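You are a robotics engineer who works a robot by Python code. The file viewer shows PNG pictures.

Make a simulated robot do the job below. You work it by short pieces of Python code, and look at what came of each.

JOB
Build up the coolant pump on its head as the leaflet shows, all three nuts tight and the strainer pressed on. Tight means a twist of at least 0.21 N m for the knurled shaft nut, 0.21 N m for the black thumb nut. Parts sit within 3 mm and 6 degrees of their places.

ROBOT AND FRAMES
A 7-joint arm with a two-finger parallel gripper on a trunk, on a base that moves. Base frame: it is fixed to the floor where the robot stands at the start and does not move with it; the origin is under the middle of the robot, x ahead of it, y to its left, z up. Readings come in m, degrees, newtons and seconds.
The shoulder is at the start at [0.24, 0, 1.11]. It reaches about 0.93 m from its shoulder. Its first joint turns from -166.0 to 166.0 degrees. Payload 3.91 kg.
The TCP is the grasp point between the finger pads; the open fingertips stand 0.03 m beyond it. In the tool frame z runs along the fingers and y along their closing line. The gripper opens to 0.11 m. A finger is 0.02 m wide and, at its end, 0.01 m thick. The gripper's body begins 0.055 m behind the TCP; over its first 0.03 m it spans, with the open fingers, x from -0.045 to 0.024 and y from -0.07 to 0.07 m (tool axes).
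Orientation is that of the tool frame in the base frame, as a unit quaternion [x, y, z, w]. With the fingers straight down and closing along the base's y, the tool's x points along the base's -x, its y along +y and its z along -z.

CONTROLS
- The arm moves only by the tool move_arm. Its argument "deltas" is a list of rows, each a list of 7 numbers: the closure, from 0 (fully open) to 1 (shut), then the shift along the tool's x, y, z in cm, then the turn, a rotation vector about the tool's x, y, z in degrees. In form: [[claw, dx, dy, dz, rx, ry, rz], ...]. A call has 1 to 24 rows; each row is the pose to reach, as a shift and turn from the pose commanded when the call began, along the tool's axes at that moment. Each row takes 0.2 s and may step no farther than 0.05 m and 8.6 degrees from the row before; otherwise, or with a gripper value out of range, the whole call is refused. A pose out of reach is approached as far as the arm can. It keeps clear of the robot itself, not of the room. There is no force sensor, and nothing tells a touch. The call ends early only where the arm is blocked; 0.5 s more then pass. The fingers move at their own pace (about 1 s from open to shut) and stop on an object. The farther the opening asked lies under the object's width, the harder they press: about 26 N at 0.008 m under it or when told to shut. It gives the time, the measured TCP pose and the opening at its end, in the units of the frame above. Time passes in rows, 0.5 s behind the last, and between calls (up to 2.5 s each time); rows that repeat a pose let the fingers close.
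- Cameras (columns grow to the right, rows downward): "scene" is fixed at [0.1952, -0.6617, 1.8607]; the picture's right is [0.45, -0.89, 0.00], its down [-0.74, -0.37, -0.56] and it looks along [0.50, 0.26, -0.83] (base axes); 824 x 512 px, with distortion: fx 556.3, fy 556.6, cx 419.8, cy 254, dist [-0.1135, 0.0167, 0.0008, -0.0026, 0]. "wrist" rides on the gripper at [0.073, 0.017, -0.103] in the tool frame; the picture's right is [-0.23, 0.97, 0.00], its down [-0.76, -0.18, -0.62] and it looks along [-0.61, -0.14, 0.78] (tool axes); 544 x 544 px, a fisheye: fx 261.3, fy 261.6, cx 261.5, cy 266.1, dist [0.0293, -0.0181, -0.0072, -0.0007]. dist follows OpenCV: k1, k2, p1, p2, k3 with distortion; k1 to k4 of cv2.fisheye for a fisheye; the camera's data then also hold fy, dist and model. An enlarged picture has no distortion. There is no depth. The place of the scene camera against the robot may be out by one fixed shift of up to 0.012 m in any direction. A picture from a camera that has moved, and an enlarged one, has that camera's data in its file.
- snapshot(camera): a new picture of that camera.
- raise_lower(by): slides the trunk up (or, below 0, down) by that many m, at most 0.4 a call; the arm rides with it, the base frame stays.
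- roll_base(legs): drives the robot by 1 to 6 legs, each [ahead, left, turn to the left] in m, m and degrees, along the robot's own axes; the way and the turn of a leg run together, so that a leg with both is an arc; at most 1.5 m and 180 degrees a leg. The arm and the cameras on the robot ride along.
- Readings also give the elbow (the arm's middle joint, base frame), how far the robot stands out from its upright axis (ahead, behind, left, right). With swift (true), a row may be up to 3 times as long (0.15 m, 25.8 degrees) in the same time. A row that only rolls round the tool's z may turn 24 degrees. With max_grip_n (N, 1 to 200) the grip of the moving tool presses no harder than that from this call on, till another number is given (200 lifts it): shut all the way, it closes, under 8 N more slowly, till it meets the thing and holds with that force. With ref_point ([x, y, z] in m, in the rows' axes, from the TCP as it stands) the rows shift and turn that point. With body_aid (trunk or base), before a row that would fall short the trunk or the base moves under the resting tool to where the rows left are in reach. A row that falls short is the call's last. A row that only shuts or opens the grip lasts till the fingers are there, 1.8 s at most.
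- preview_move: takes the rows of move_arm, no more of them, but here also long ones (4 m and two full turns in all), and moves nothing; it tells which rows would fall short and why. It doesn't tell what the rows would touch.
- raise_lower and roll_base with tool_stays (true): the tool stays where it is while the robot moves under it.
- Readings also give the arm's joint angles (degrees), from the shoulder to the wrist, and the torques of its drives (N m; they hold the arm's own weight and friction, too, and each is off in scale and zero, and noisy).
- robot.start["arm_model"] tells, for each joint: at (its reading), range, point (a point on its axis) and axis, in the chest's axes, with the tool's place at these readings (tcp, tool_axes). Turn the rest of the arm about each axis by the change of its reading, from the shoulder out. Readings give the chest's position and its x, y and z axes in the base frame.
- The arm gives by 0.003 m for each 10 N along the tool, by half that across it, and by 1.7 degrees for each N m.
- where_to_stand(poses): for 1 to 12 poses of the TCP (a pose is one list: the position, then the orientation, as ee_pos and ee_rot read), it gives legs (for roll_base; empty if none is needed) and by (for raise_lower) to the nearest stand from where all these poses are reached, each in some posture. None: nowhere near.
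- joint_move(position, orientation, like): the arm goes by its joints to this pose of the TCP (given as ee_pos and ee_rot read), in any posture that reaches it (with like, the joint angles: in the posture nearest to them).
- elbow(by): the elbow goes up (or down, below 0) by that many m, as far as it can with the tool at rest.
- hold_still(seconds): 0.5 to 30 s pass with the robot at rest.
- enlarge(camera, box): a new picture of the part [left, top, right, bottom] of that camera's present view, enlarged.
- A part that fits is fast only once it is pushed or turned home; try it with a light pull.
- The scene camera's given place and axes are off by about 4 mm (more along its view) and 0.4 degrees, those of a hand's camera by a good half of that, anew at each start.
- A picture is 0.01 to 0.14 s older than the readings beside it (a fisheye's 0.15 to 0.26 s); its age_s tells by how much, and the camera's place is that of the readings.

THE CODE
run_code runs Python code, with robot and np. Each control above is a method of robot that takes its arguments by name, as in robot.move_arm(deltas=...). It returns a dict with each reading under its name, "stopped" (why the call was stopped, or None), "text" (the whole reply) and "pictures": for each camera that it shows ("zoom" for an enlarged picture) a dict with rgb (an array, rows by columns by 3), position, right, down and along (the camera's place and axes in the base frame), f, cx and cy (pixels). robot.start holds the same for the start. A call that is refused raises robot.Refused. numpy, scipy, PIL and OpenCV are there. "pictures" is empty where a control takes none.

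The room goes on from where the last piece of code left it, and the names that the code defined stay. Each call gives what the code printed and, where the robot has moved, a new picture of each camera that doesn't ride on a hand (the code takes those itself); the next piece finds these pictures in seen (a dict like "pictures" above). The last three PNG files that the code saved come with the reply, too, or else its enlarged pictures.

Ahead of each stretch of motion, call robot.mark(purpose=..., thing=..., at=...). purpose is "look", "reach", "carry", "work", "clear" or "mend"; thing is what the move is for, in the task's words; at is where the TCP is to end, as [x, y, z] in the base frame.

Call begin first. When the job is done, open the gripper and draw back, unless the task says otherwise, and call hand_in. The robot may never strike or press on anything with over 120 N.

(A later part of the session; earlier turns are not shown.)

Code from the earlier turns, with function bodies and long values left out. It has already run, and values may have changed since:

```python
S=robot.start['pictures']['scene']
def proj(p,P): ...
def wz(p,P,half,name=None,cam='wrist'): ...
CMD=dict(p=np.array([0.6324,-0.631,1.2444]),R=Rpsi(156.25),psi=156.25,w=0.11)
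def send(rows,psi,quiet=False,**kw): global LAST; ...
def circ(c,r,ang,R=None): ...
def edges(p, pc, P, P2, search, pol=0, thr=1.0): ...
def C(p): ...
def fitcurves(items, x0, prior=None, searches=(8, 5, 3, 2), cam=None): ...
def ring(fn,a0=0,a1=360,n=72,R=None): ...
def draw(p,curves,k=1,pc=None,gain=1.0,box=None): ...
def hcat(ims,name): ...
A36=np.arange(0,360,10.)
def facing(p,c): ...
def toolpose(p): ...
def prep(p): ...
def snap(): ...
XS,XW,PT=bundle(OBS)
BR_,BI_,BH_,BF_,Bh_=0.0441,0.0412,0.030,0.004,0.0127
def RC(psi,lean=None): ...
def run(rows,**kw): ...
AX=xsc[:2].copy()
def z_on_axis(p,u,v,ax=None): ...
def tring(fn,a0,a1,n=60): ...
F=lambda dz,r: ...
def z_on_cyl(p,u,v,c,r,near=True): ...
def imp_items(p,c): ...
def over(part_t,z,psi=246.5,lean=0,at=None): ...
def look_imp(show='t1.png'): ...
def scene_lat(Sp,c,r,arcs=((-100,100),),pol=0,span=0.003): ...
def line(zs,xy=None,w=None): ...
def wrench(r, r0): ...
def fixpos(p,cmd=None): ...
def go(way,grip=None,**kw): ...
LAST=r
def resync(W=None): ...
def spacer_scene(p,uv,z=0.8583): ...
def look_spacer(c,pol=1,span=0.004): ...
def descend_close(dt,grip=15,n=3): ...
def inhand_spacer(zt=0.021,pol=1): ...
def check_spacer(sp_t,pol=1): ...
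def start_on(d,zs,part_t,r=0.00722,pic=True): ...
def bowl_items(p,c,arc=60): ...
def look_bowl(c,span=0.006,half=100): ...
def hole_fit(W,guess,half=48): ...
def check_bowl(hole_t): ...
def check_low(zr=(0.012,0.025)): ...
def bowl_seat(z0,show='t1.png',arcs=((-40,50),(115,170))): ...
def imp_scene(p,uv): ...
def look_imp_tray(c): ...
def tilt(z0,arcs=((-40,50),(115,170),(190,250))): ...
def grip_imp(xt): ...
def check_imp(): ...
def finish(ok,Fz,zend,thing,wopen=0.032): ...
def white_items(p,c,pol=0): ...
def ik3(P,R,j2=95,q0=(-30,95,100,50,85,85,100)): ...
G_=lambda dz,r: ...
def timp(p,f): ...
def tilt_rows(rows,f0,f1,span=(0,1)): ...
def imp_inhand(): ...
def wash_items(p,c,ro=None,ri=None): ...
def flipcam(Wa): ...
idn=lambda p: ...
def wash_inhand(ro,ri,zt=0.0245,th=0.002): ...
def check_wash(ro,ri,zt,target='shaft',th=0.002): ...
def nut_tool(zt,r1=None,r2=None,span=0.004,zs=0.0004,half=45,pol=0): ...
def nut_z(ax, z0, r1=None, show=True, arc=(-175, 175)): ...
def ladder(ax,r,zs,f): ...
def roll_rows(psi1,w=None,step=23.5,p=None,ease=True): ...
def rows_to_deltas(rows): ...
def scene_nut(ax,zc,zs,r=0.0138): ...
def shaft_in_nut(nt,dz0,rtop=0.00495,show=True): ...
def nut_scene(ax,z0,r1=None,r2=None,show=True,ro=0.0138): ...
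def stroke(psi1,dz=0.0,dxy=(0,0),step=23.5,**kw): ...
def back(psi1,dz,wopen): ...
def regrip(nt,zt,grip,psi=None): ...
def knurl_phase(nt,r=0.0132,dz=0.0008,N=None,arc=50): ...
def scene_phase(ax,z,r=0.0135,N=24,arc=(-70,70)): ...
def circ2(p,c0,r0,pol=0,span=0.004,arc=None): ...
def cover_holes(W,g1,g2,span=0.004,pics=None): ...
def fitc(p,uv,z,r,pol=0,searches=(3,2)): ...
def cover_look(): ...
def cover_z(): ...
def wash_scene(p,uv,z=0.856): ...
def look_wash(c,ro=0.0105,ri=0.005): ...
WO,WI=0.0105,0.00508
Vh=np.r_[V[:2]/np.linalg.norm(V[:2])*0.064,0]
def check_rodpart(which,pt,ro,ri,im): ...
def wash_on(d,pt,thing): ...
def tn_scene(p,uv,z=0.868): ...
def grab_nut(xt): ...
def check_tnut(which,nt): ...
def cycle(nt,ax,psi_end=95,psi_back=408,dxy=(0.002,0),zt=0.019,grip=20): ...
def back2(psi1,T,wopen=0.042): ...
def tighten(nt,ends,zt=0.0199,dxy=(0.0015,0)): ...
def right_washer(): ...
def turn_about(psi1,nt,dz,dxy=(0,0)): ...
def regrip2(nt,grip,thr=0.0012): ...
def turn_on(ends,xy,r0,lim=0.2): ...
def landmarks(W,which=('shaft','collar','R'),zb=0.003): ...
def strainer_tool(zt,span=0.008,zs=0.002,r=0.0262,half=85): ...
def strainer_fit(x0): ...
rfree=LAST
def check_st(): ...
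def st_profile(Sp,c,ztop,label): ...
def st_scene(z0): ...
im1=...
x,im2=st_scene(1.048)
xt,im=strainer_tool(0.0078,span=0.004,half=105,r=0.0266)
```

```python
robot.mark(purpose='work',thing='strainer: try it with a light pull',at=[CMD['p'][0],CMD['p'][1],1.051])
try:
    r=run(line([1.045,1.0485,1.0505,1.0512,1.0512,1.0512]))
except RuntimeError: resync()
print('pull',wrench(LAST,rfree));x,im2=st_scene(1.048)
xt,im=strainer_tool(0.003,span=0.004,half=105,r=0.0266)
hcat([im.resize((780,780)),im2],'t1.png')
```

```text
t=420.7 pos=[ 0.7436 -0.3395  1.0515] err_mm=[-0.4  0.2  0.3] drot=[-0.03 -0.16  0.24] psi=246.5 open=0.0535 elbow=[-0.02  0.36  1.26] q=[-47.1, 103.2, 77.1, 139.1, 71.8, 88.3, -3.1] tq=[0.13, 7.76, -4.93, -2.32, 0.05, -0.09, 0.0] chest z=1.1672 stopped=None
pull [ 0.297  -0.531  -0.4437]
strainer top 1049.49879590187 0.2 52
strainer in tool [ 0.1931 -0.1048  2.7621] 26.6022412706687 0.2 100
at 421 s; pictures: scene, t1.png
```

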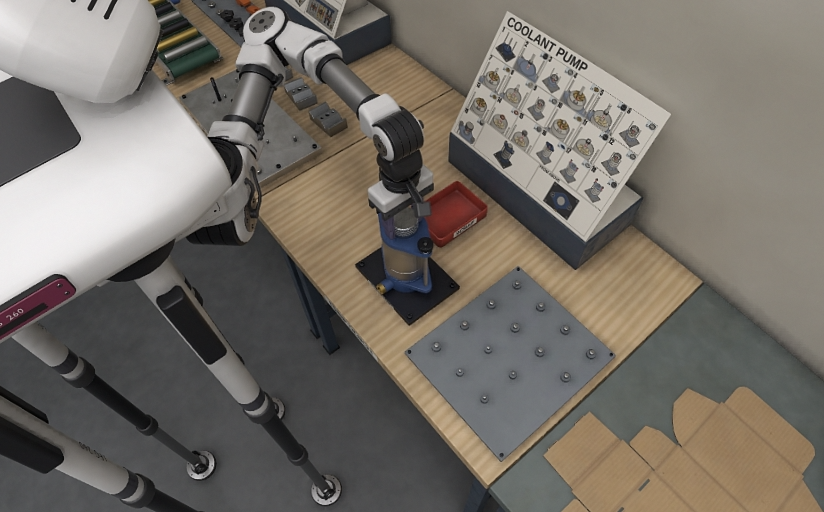

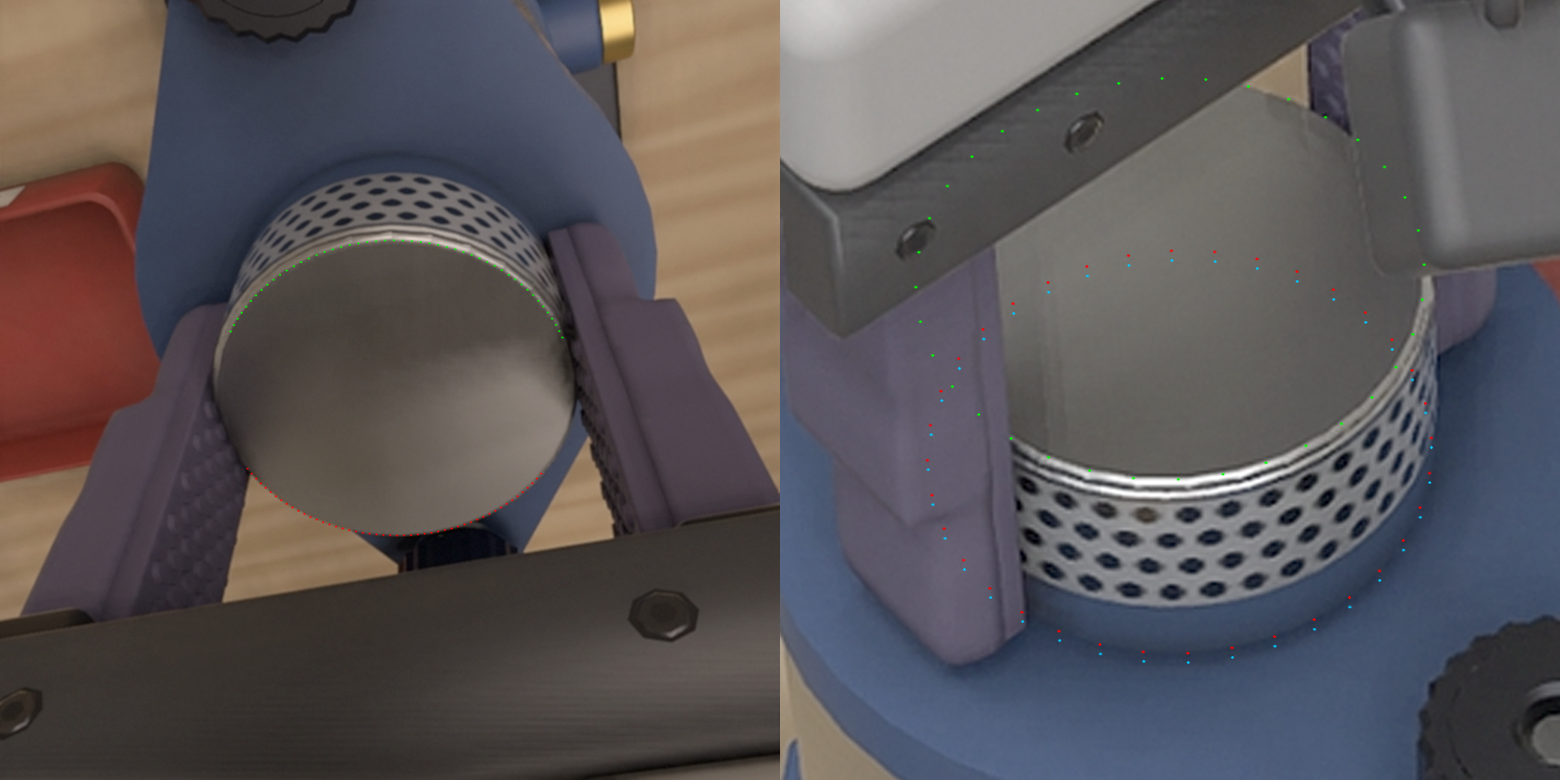

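```python
xy=np.array([0.7441,-0.3397])
robot.mark(purpose='work',thing='strainer: press it home with the fingertips',at=[xy[0],xy[1],1.076])
run(line([1.0485],xy)+line([1.0485],xy,w=0.064))
r=run(line([1.058,1.072,1.082,1.085],xy,w=0.064)+line([1.085],xy,w=0.018))
rfree2=LAST
x,im1=st_scene(1.048)
try:
    r=run(line([1.080,1.076,1.071,1.066,1.062,1.060,1.060],xy))
except RuntimeError: resync()
print('press',wrench(LAST,rfree2));x,im2=st_scene(1.048)
hcat([im1,im2],'t1.png')
```

```text
t=421.7 pos=[ 0.7435 -0.3386  1.0493] err_mm=[-0.6  1.1  0.8] drot=[0.   0.   0.09] psi=246.5 open=0.0647 elbow=[-0.02  0.36  1.26] q=[-47.1, 103.1, 77.5, 139.1, 72.1, 88.1, -3.1] tq=[0.26, 7.26, -4.71, -2.5, 0.22, 0.04, -0.02] chest z=1.1672 stopped=None
t=423.9 pos=[ 0.7437 -0.341   1.0848] err_mm=[-0.4 -1.3 -0.2] drot=[-0.13 -0.22  0.09] psi=246.5 open=0.0185 elbow=[-0.02  0.36  1.27] q=[-47.4, 105.2, 71.8, 137.0, 66.7, 90.9, -2.2] tq=[0.17, 7.44, -4.8, -3.02, 0.01, -0.01, 0.0] chest z=1.1672 stopped=None
strainer top 1047.7493367847517 0.13 53
t=425.4 pos=[ 0.7449 -0.3407  1.079 ] err_mm=[ 0.8 -1.  19. ] drot=[-0.35 -0.51  0.09] psi=246.5 open=0.0185 elbow=[-0.02  0.36  1.26] q=[-47.0, 103.6, 73.3, 137.6, 69.0, 90.7, -2.7] tq=[1.4, 4.58, 4.65, 4.46, -0.98, -0.34, 0.02] chest z=1.1706 stopped=None
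press [ 5.4896 -0.8025 34.4633]
strainer top 1047.709768540536 0.14 49
at 425 s; pictures: scene, t1.png
```

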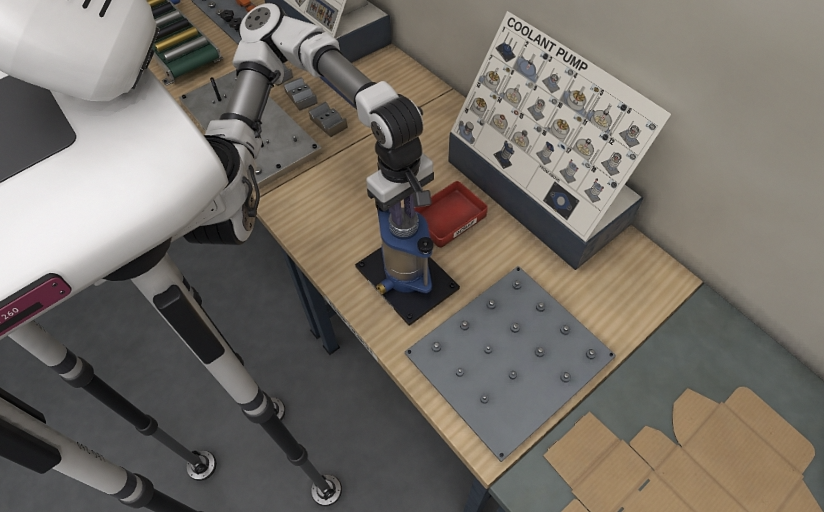

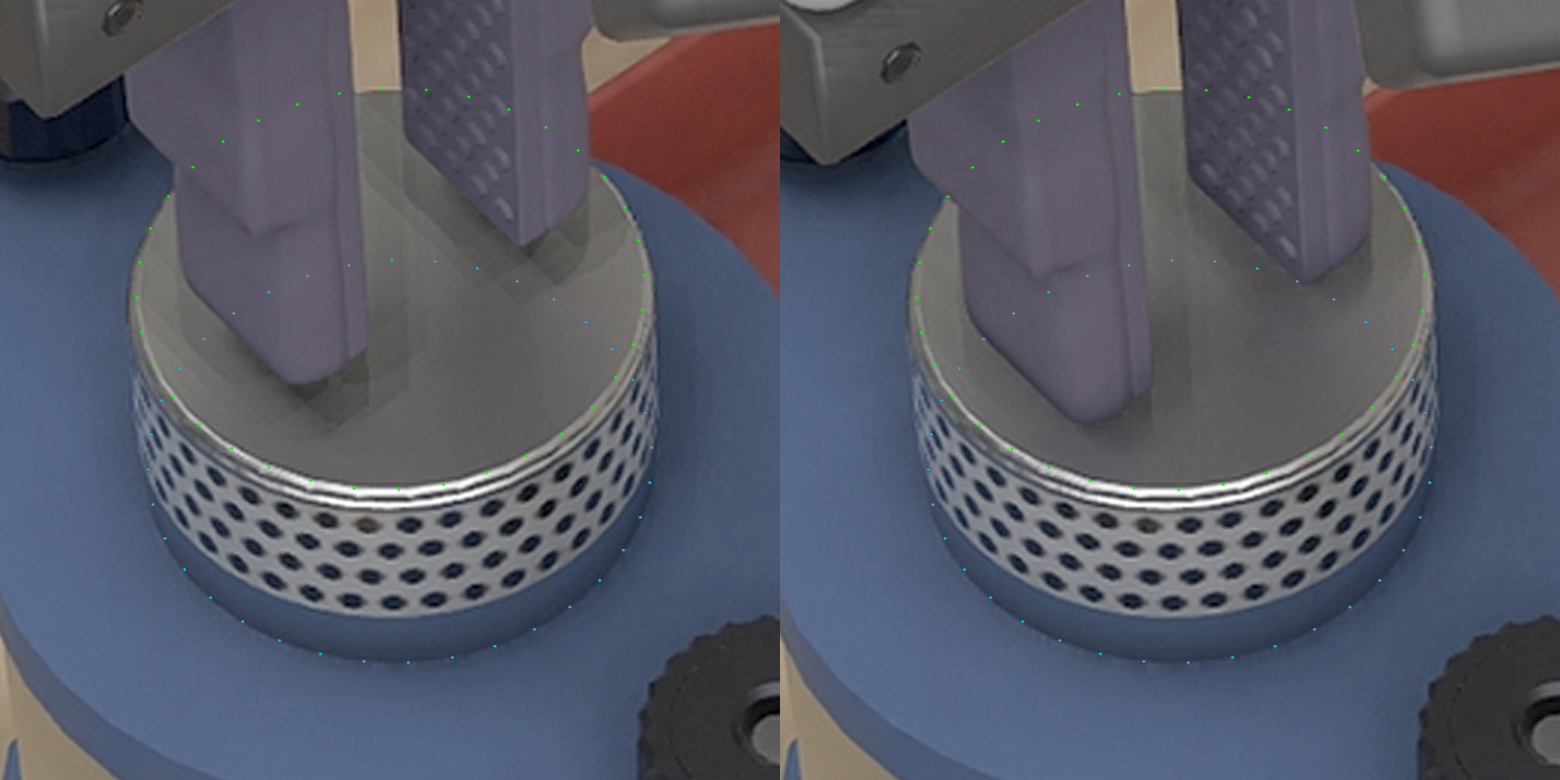

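```python
robot.mark(purpose='work',thing='strainer: try it with a light pull',at=[xy[0],xy[1],1.0605])
run(line([1.070,1.079,1.084],xy)+line([1.084],xy,w=0.066),quiet=True)
r=run(line([1.078,1.068,1.060,1.058,1.058],xy))
xt,im=strainer_tool(0.012,span=0.004,half=100,r=0.0266);x,im1=st_scene(1.048)
hcat([im.resize((780,780)),im1],'t1.png')
```

```text
Traceback (most recent call last):
  File "code179", line 2, in <module>
    run(line([1.070,1.079,1.084],xy)+line([1.084],xy,w=0.066),quiet=True)
    ~~~^^^^^^^^^^^^^^^^^^^^^^^^^^^^^^^^^^^^^^^^^^^^^^^^^^^^^^^^^^^^^^^^^^
  File "code39", line 16, in run
    r=send([x[:3] for x in part],part[-1][3],quiet=i+m<len(rows),**kw)
TypeError: send() got multiple values for keyword argument 'quiet'
at 425 s; pictures: none, as the robot has not moved
```

```python
run(line([1.070,1.079,1.084],xy)+line([1.084],xy,w=0.066))
r=run(line([1.078,1.068,1.060,1.058,1.058],xy))
xt,im=strainer_tool(0.012,span=0.004,half=100,r=0.0266);x,im1=st_scene(1.048)
hcat([im.resize((780,780)),im1],'t1.png')
```

```text
t=426.9 pos=[ 0.7428 -0.3402  1.0853] err_mm=[-1.3 -0.5  1.3] drot=[-0.19 -0.13  0.24] psi=246.5 open=0.0662 elbow=[-0.02  0.36  1.27] q=[-47.2, 104.3, 71.8, 137.2, 67.3, 91.4, -2.6] tq=[0.12, 7.39, -4.67, -2.67, 0.02, -0.05, -0.01] chest z=1.1699 stopped=None
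t=428.0 pos=[ 0.7452 -0.3412  1.0591] err_mm=[ 1.1 -1.5  1.1] drot=[-0.19 -0.13  0.24] psi=246.5 open=0.0662 elbow=[-0.02  0.36  1.26] q=[-47.0, 102.9, 76.1, 138.6, 71.4, 89.3, -3.1] tq=[1.02, 7.36, -4.73, -2.09, 0.1, -0.16, -0.04] chest z=1.17 stopped=None
strainer in tool [-0.1473  0.5347 13.4275] 26.594803485530782 0.21 99
strainer top 1047.6387669901642 0.22 60
at 428 s; pictures: scene, t1.png
```

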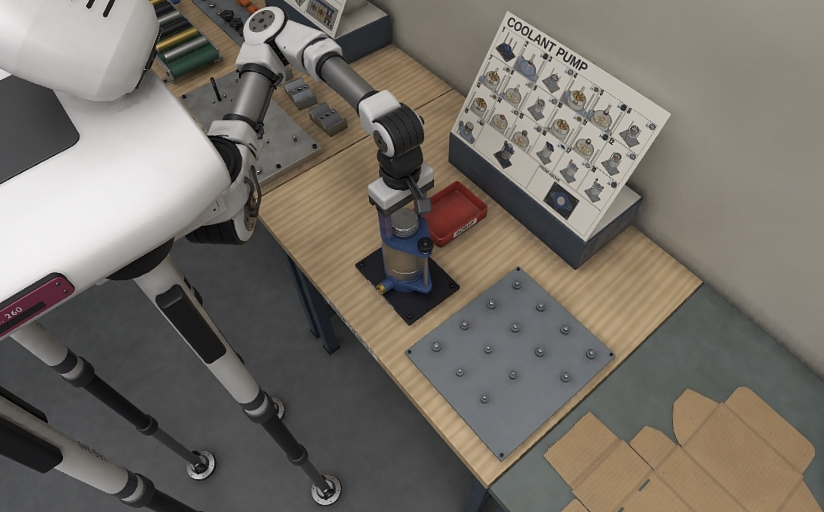

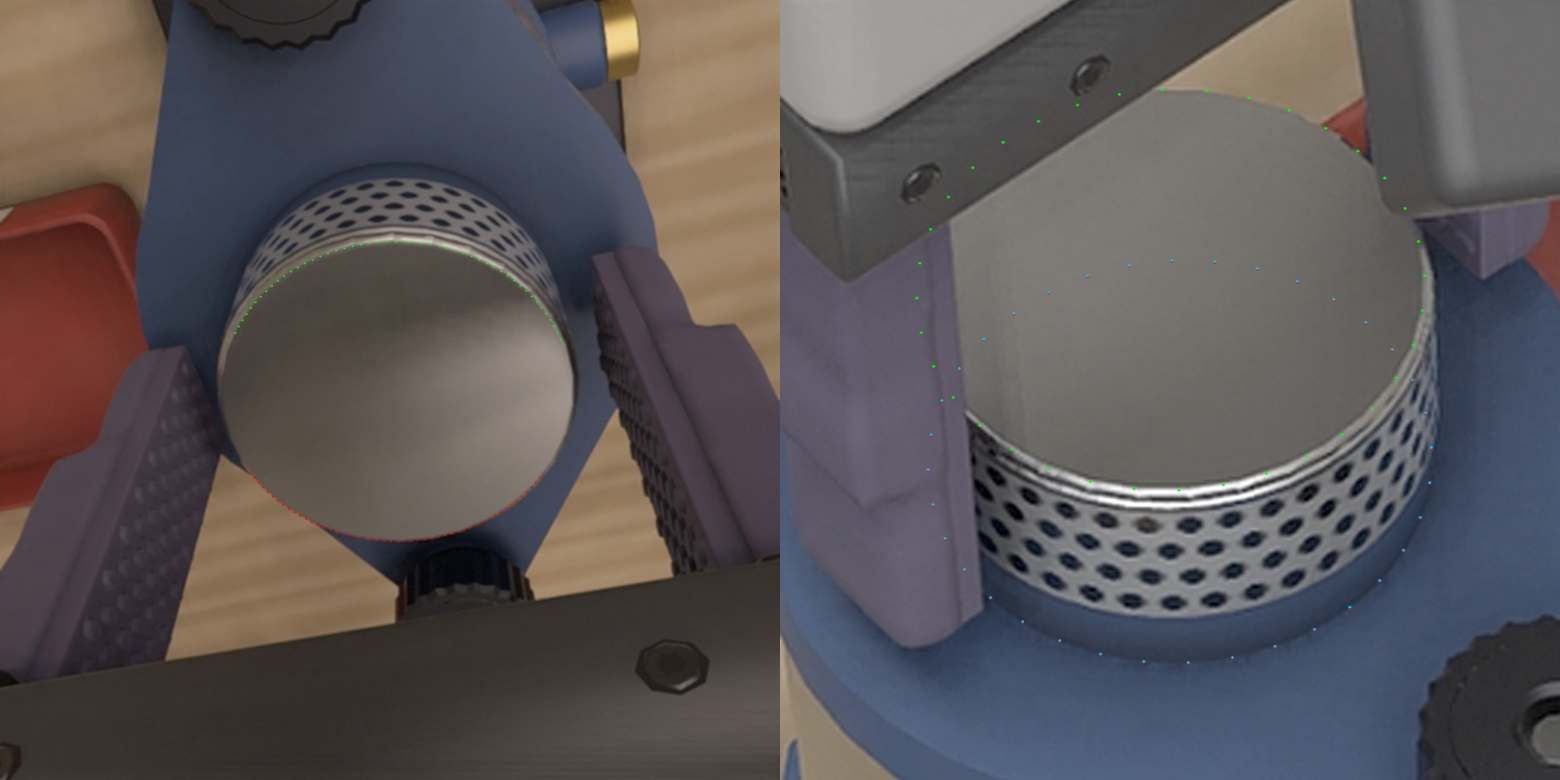

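```python
xy2=xy+RC(246.5)[:2,:2]@[0,0.0004]
r=send([(np.r_[xy2,1.058],CMD['R'],0.0)],CMD['psi'],max_grip_n=5);r0=LAST
r=run(line([1.060,1.062,1.0635,1.0635,1.0635],xy2))
print('pull',wrench(LAST,r0))
xt,im=strainer_tool(0.016,span=0.005,half=100,r=0.0266,zs=0.004);x,im1=st_scene(1.050)
hcat([im.resize((780,780)),im1],'t1.png')
```

```text
t=429.4 pos=[ 0.7442 -0.3381  1.0589] err_mm=[0.5 1.4 0.9] drot=[-0.19 -0.13  0.24] psi=246.5 open=0.0541 elbow=[-0.02  0.36  1.26] q=[-47.1, 102.8, 76.1, 138.9, 71.4, 89.2, -3.2] tq=[0.19, 7.66, -4.89, -2.63, 0.15, 0.0, 0.02] chest z=1.1699 stopped=None
t=430.5 pos=[ 0.7443 -0.3401  1.0639] err_mm=[ 0.6 -0.6  0.4] drot=[-0.19 -0.13  0.24] psi=246.5 open=0.054 elbow=[-0.02  0.36  1.26] q=[-47.1, 103.1, 75.4, 138.6, 70.7, 89.6, -3.1] tq=[0.7, 7.7, -5.22, -2.42, -0.03, -0.22, -0.01] chest z=1.17 stopped=None
pull [ 1.3072  0.5739 -0.8663]
strainer in tool [ 0.4539 -0.2122 12.5231] 26.60235043771526 0.21 98
strainer top 1051.4437383568877 0.18 60
at 431 s; pictures: scene, t1.png
```

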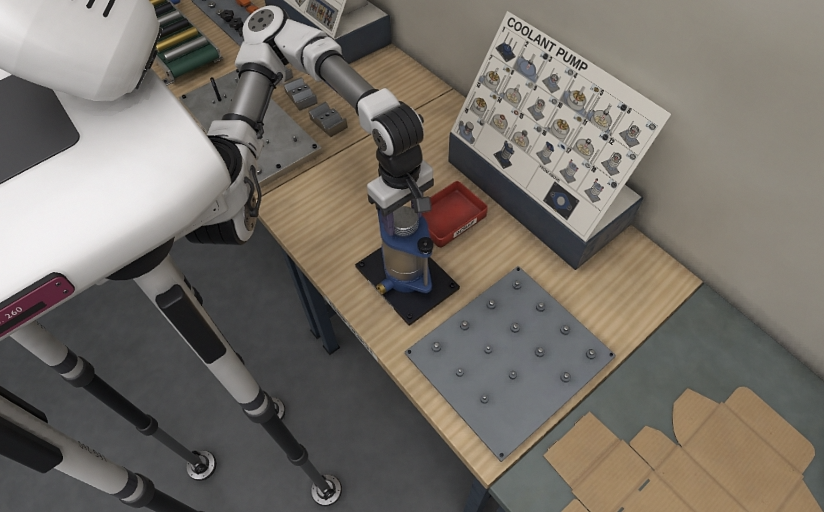

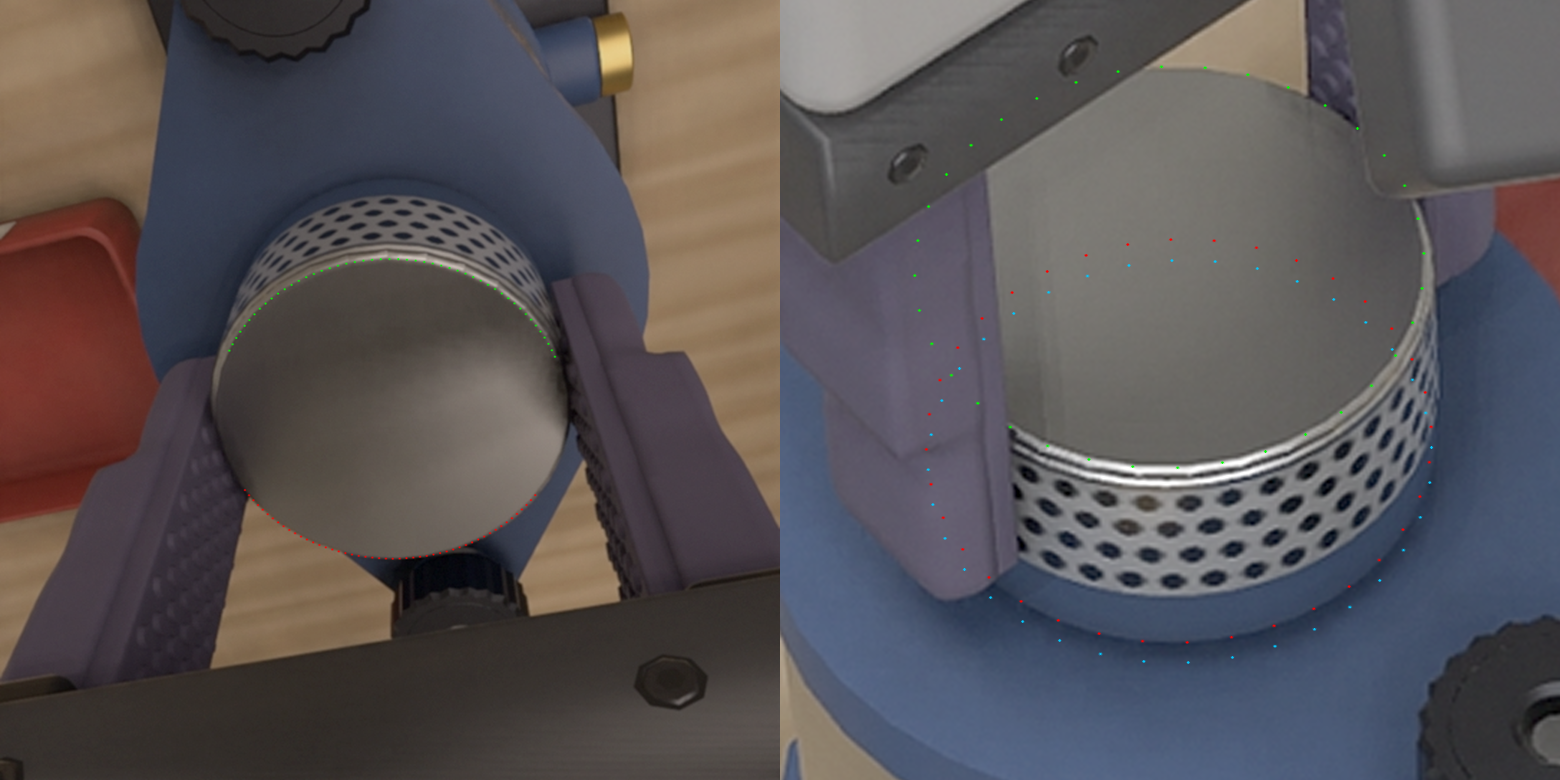

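```python
robot.mark(purpose='mend',thing='strainer: let go and press it home again',at=[xy2[0],xy2[1],1.076])
r=run(line([1.0635],xy2,w=0.064)+line([1.0635],xy2,w=0.064))
xt,im=strainer_tool(0.014,span=0.005,half=100,r=0.0266,zs=0.004);x,im1=st_scene(1.050)
hcat([im.resize((780,780)),im1],'t1.png')
```

```text
t=431.3 pos=[ 0.7443 -0.3401  1.0639] err_mm=[ 0.6 -0.6  0.4] drot=[-0.19 -0.13  0.24] psi=246.5 open=0.0637 elbow=[-0.02  0.36  1.26] q=[-47.1, 103.1, 75.4, 138.6, 70.7, 89.6, -3.1] tq=[-0.06, 7.45, -4.98, -2.56, 0.01, -0.01, 0.02] chest z=1.17 stopped=None
strainer in tool [ 3.3889  0.5713 13.0754] 26.6020802365357 0.24 100
strainer top 1047.4568240922597 0.23 60
at 431 s; pictures: scene, t1.png
```

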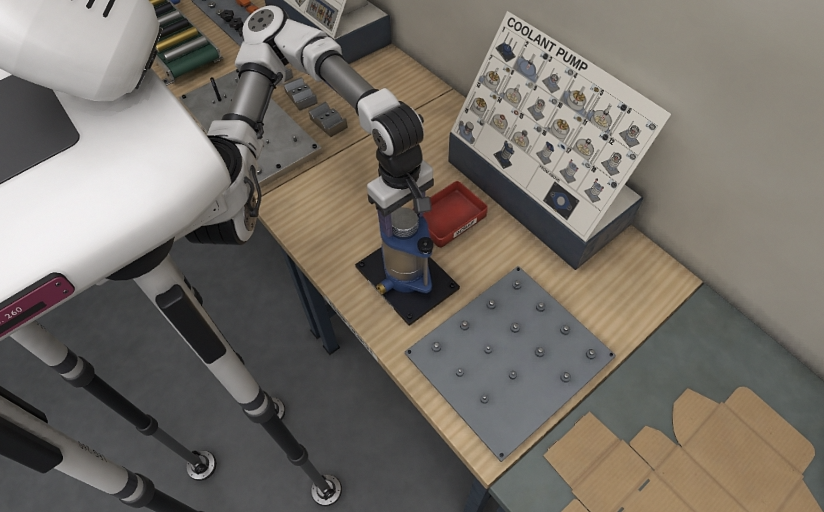

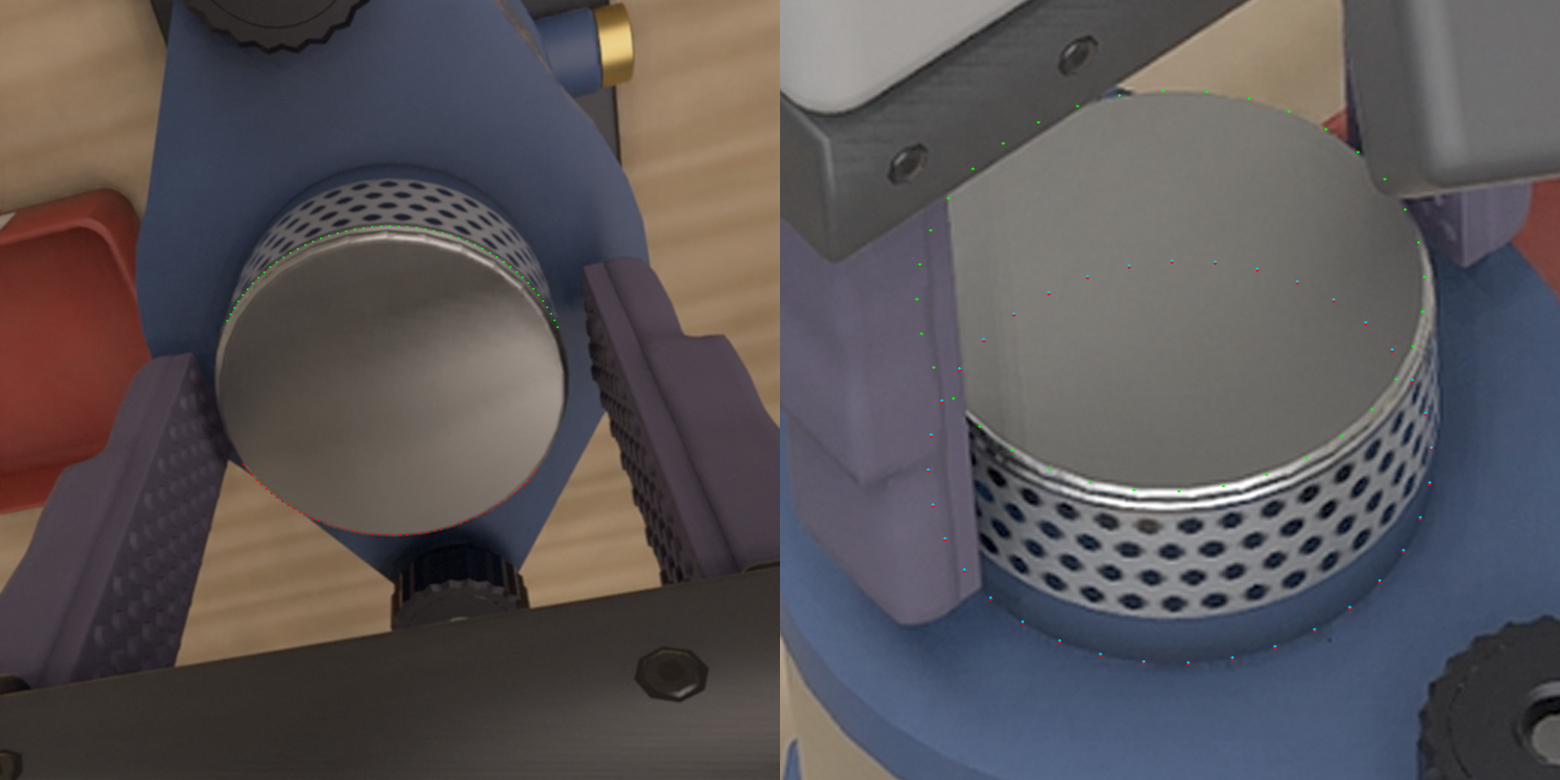

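```python
robot.mark(purpose='mend',thing='strainer: lift it clear and put it on afresh',at=[xy2[0],xy2[1],1.060])
r=run(line([1.060,1.057],xy2)+line([1.057],xy2,w=0.0),max_grip_n=200)
r=run(line([1.061,1.067,1.073,1.076,1.076],xy2));rup=LAST
xt,im=strainer_tool(0.011,span=0.004,half=100,r=0.0266,zs=0.002);x,im1=st_scene(1.065)
print('real-cmd',x[2]+xt[2]-CMD['p'][2],wrench(LAST,rfree))
W=snap();t,R=toolpose(W);o,ims=landmarks(W,('R',),zb=0.001)
c=t+R@(xt+[0,0,0.030]);d=(o['R']+Vh-c)[:2];print('collar-strainer',d*1000)
hcat([im.resize((780,780)),im1],'t1.png')
```

```text
t=433.0 pos=[ 0.7453 -0.3392  1.0573] err_mm=[1.6 0.3 0.3] drot=[-0.03 -0.16  0.24] psi=246.5 open=0.0535 elbow=[-0.02  0.36  1.25] q=[-47.0, 102.8, 76.4, 138.9, 71.6, 89.1, -3.2] tq=[0.02, 7.79, -4.66, -2.39, -0.04, -0.04, -0.03] chest z=1.17 stopped=None
t=434.1 pos=[ 0.7441 -0.3398  1.0767] err_mm=[ 0.4 -0.3  0.7] drot=[-0.03 -0.16  0.24] psi=246.5 open=0.0535 elbow=[-0.02  0.36  1.27] q=[-47.2, 103.9, 73.4, 137.9, 68.6, 90.5, -2.8] tq=[-0.07, 7.68, -4.99, -3.3, -0.07, 0.08, 0.04] chest z=1.17 stopped=None
strainer in tool [ 0.3248 -0.2193 10.5834] 26.60380937668421 0.24 100
strainer top 1066.253640104383 0.3 60
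real-cmd 0.0008370486331767957 [ 0.0046 -1.2727 -2.0071]
R [ 0.4236 -0.1444  0.    ] 0.8 214
collar-strainer [ 1.1331 -0.2515]
at 434 s; pictures: scene, t1.png
```

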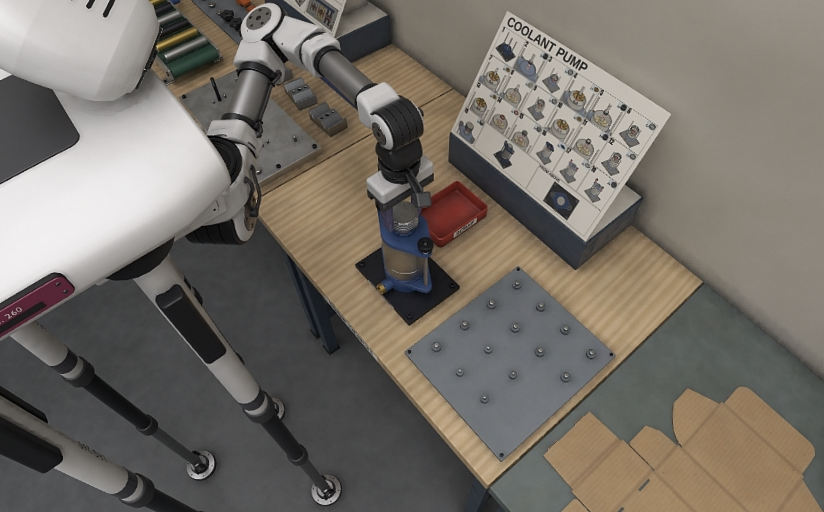

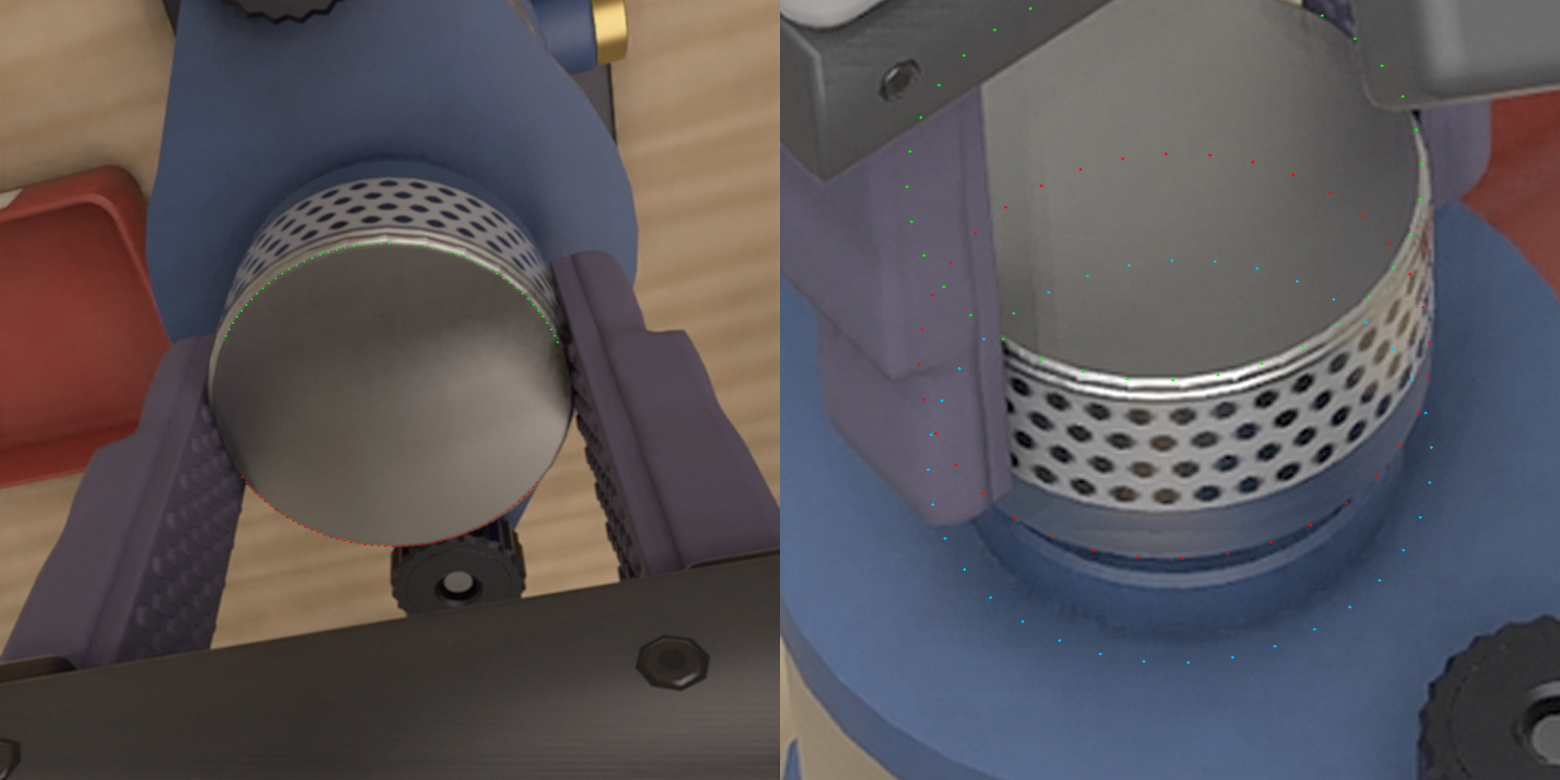

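```python
xy3=xy2+[0.0004,-0.0001]
r=run(line([1.073,1.070,1.067,1.064,1.0615,1.0595,1.0595],xy3))
x,im1=st_scene(1.051);print('real-cmd',(x[2]+xt[2]-CMD['p'][2])*1000,wrench(LAST,rfree))
r=run(line([1.058,1.0568,1.0568],xy3))
x,im2=st_scene(1.050);print('real-cmd',(x[2]+xt[2]-CMD['p'][2])*1000,wrench(LAST,rfree))
hcat([im1,im2],'t1.png')
```

```text
t=435.6 pos=[ 0.7449 -0.3398  1.0599] err_mm=[ 0.8 -0.2  0.4] drot=[-0.03 -0.16  0.24] psi=246.5 open=0.0535 elbow=[-0.02  0.36  1.26] q=[-47.0, 103.0, 76.2, 138.8, 71.3, 89.2, -3.2] tq=[0.45, 7.5, -5.06, -2.12, 0.06, -0.12, -0.01] chest z=1.17 stopped=None
strainer top 1049.1277798259682 0.22 60
real-cmd 0.2111883547617488 [ 0.5314 -0.3208 -0.3575]
t=436.3 pos=[ 0.7446 -0.3394  1.0578] err_mm=[0.5 0.2 1. ] drot=[-0.03 -0.16  0.24] psi=246.5 open=0.0535 elbow=[-0.02  0.36  1.26] q=[-47.1, 102.9, 76.4, 139.0, 71.6, 89.0, -3.3] tq=[1.1, 7.69, -4.68, -2.65, -0.07, 0.01, 0.0] chest z=1.17 stopped=None
strainer top 1047.5811064579495 0.44 59
real-cmd 1.3645149867431705 [ 0.6229 -0.807  -0.3472]
at 436 s; pictures: scene, t1.png
```

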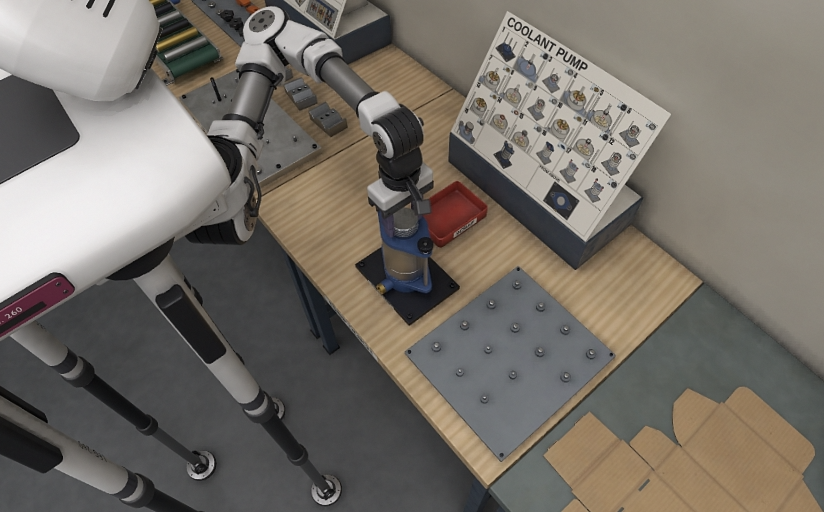

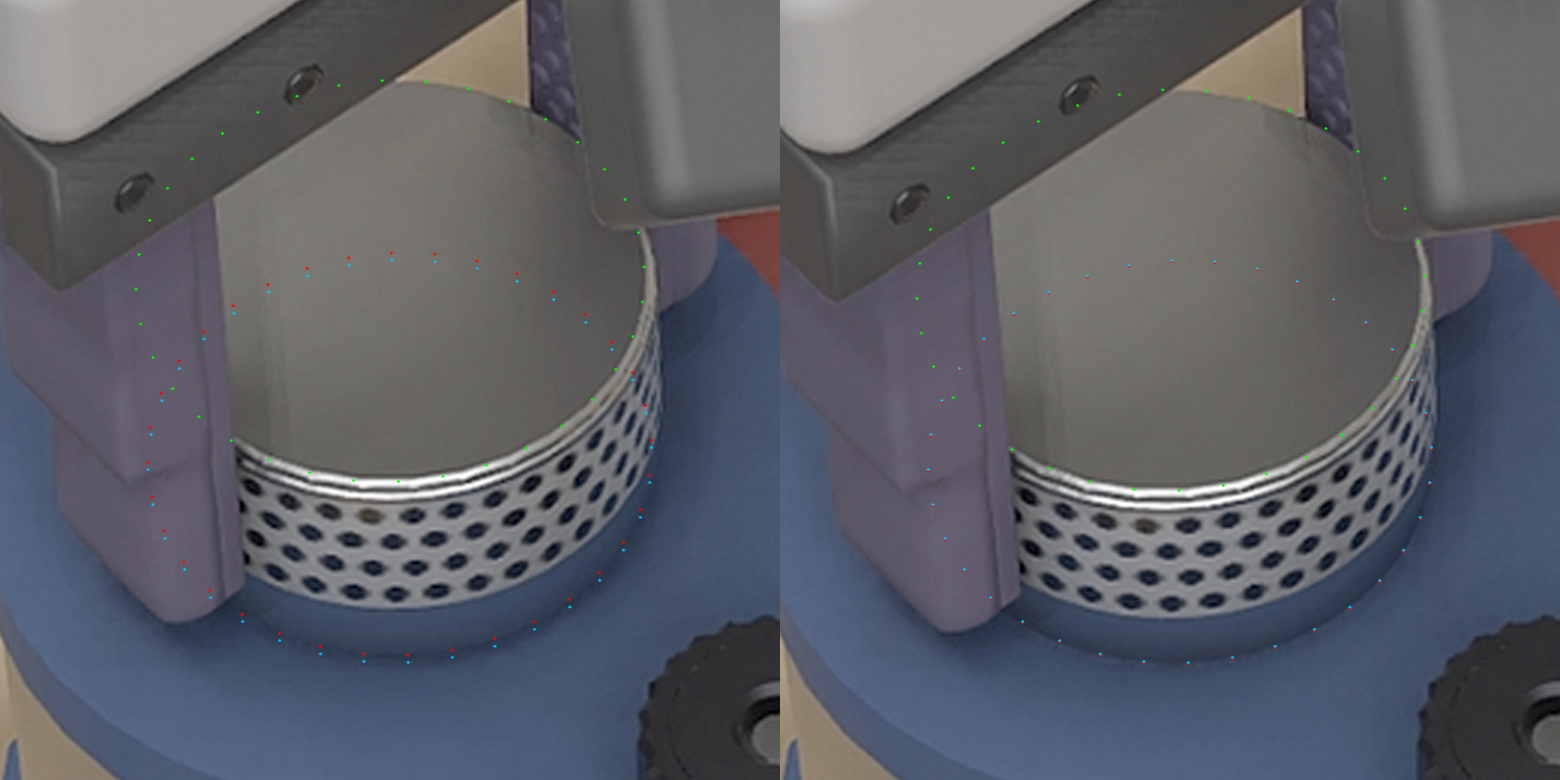

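```python
Sa=wz(S,[*AX,0.975],69,cam='scene');Sb=wz(S,[*AX,0.90],69,cam='scene')
a=draw(Sa,[],2,gain=1.5,box=(230,60,680,512));b=draw(Sb,[],2,gain=1.5,box=(200,0,650,452))
hcat([a,b],'t1.png')
print([ (k,np.round(v,4)) for k,v in PT.items()])
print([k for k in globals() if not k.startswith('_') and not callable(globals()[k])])
```

```text
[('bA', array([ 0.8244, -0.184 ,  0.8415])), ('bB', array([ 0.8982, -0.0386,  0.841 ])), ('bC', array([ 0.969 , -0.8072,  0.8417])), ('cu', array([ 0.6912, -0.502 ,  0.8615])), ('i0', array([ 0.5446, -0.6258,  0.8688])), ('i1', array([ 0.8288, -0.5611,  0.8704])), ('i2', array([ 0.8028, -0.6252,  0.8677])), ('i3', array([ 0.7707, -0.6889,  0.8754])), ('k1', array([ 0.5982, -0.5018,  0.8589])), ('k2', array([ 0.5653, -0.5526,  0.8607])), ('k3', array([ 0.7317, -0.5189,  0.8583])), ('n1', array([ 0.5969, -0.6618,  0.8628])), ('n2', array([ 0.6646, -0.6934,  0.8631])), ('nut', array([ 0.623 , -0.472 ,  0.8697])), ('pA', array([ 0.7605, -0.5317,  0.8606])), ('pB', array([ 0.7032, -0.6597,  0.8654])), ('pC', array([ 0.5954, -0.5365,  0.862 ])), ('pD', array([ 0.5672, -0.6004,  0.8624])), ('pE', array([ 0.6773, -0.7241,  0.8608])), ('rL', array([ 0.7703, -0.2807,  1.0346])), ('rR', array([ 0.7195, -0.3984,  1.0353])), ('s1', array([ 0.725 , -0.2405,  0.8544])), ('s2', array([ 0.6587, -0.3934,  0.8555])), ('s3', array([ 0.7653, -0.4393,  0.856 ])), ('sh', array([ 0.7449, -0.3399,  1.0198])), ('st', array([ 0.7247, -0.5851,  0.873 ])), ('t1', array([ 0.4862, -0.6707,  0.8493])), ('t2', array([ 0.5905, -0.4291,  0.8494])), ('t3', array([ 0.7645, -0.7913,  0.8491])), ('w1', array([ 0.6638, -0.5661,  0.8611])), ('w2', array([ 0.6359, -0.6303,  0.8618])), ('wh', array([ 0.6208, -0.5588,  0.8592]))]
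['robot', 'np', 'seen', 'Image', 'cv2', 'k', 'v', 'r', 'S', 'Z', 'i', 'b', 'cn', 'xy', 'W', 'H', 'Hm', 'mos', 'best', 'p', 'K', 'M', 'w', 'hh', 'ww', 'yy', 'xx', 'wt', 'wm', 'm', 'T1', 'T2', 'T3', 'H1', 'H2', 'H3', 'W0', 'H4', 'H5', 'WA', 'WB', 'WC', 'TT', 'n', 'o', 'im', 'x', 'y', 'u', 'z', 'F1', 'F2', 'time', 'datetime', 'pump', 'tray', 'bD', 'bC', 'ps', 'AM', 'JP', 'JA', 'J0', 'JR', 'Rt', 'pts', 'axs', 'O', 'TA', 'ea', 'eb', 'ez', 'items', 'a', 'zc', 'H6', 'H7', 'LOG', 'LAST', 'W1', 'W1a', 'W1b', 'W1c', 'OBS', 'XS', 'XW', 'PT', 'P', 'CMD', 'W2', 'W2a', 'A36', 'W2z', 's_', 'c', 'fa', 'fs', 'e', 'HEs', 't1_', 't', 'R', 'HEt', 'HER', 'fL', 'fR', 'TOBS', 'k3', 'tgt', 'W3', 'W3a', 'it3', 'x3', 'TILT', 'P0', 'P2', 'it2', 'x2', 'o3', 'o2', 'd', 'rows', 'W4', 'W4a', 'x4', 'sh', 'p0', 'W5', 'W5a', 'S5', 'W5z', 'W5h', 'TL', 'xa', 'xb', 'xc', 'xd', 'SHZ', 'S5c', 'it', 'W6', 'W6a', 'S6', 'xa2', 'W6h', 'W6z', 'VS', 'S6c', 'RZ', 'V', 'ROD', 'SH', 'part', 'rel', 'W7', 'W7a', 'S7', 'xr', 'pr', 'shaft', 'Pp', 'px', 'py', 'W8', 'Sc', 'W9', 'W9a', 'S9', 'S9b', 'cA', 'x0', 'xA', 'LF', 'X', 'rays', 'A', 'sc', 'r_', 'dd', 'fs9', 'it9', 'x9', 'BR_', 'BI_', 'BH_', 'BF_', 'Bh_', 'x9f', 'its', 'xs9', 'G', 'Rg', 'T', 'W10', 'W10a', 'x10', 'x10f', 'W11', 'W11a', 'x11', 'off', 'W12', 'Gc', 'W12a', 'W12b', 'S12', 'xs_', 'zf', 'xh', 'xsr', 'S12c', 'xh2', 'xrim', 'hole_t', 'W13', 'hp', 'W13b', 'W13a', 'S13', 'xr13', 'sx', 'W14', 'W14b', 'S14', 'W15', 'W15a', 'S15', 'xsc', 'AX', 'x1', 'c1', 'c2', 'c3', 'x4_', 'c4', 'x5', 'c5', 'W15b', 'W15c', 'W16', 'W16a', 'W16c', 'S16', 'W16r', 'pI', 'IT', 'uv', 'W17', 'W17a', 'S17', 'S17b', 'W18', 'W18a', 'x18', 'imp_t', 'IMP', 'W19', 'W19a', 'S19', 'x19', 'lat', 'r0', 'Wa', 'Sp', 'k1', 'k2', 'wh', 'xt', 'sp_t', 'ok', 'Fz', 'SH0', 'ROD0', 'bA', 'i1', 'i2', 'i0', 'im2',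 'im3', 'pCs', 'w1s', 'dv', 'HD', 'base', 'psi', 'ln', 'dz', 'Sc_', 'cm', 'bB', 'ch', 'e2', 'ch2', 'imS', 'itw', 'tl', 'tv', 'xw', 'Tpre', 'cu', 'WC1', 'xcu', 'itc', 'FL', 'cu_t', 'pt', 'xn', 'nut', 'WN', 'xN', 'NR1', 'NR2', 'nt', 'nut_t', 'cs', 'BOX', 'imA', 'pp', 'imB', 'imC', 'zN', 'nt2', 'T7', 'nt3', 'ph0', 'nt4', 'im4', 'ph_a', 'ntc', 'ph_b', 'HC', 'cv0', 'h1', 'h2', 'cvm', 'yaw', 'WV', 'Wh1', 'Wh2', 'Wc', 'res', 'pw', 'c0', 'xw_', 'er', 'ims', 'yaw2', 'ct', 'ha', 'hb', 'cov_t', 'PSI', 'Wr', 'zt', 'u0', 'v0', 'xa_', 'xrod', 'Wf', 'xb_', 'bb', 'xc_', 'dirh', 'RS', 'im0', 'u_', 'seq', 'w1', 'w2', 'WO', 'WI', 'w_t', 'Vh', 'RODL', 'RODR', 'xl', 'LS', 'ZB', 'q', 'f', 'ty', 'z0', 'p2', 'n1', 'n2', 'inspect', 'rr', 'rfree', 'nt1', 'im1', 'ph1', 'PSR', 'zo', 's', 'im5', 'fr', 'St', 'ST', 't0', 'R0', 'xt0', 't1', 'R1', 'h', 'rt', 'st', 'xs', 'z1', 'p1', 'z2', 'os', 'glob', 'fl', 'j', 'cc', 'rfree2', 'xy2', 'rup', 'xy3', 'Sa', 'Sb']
at 436 s; pictures: t1.png
```

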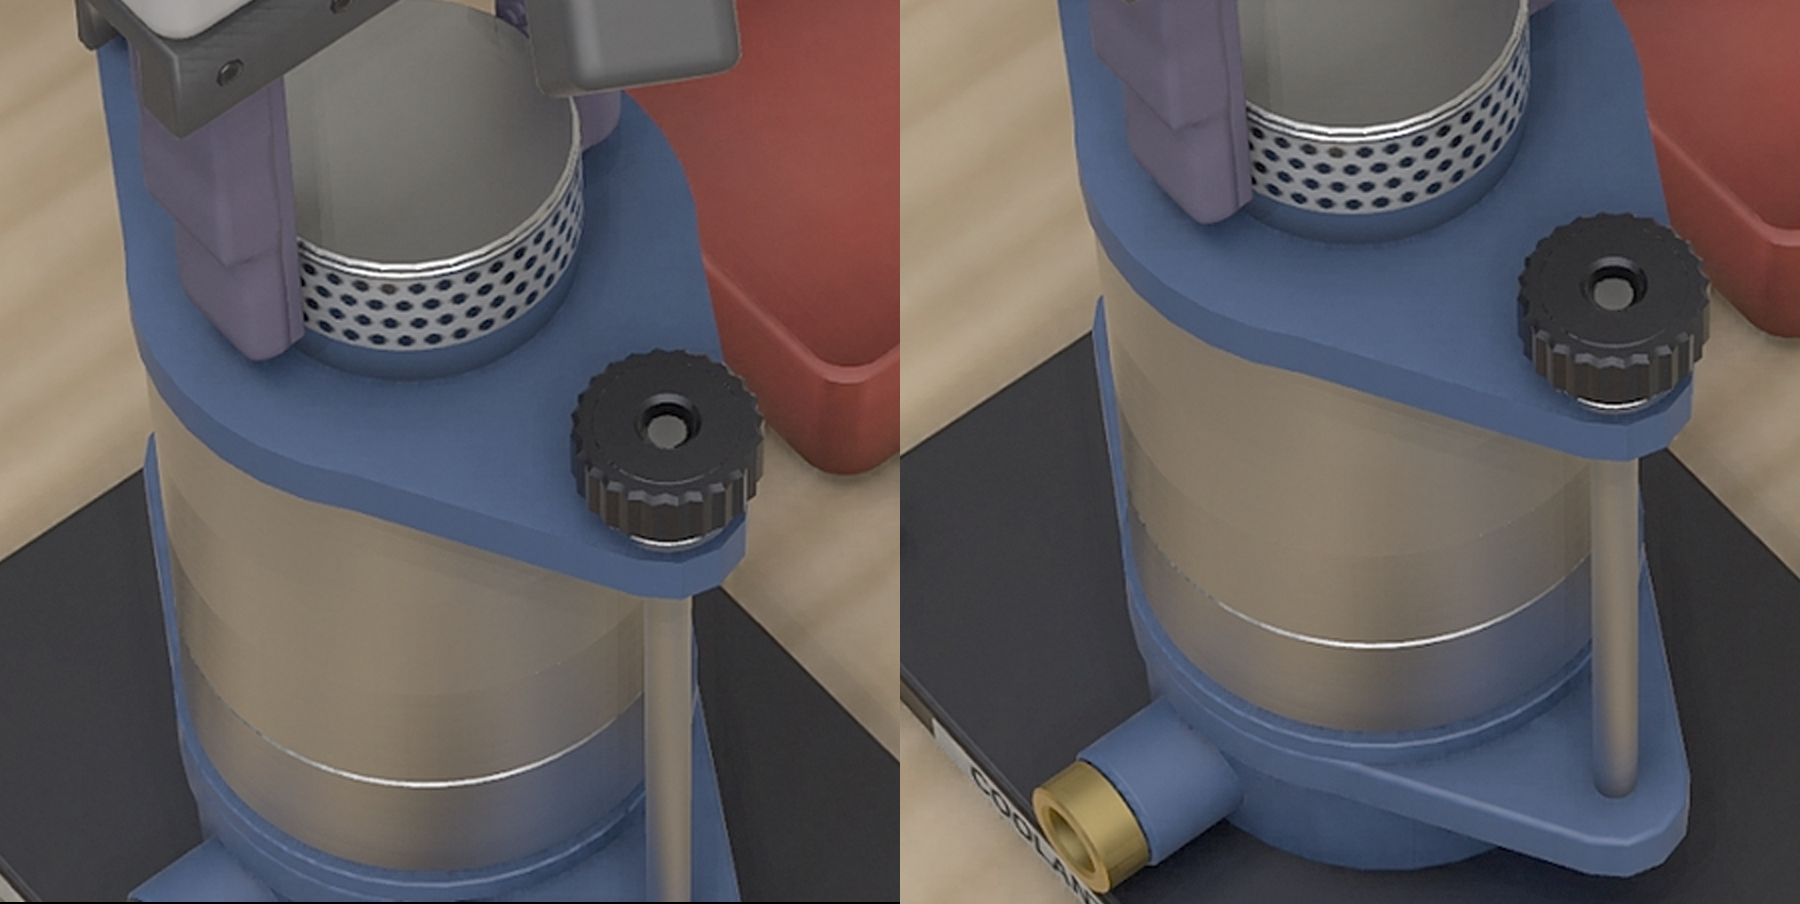

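```python
print(BR_,BI_,BH_,BF_,Bh_,WO,WI)
Sa=wz(S,[*AX,0.93],69,cam='scene');fs=facing(Sa,np.r_[AX,0.95]);G=prep(Sa);G=(G[0]+G[1]+G[2])/3
zs=np.arange(0.870,1.025,0.0002)
import matplotlib
```

```text
0.0441 0.0412 0.03 0.004 0.0127 0.0105 0.00508
Traceback (most recent call last):
  File "code186", line 4, in <module>
    import matplotlib
ModuleNotFoundError: No module named 'matplotlib'
at 436 s; pictures: 997_zoom.png
```

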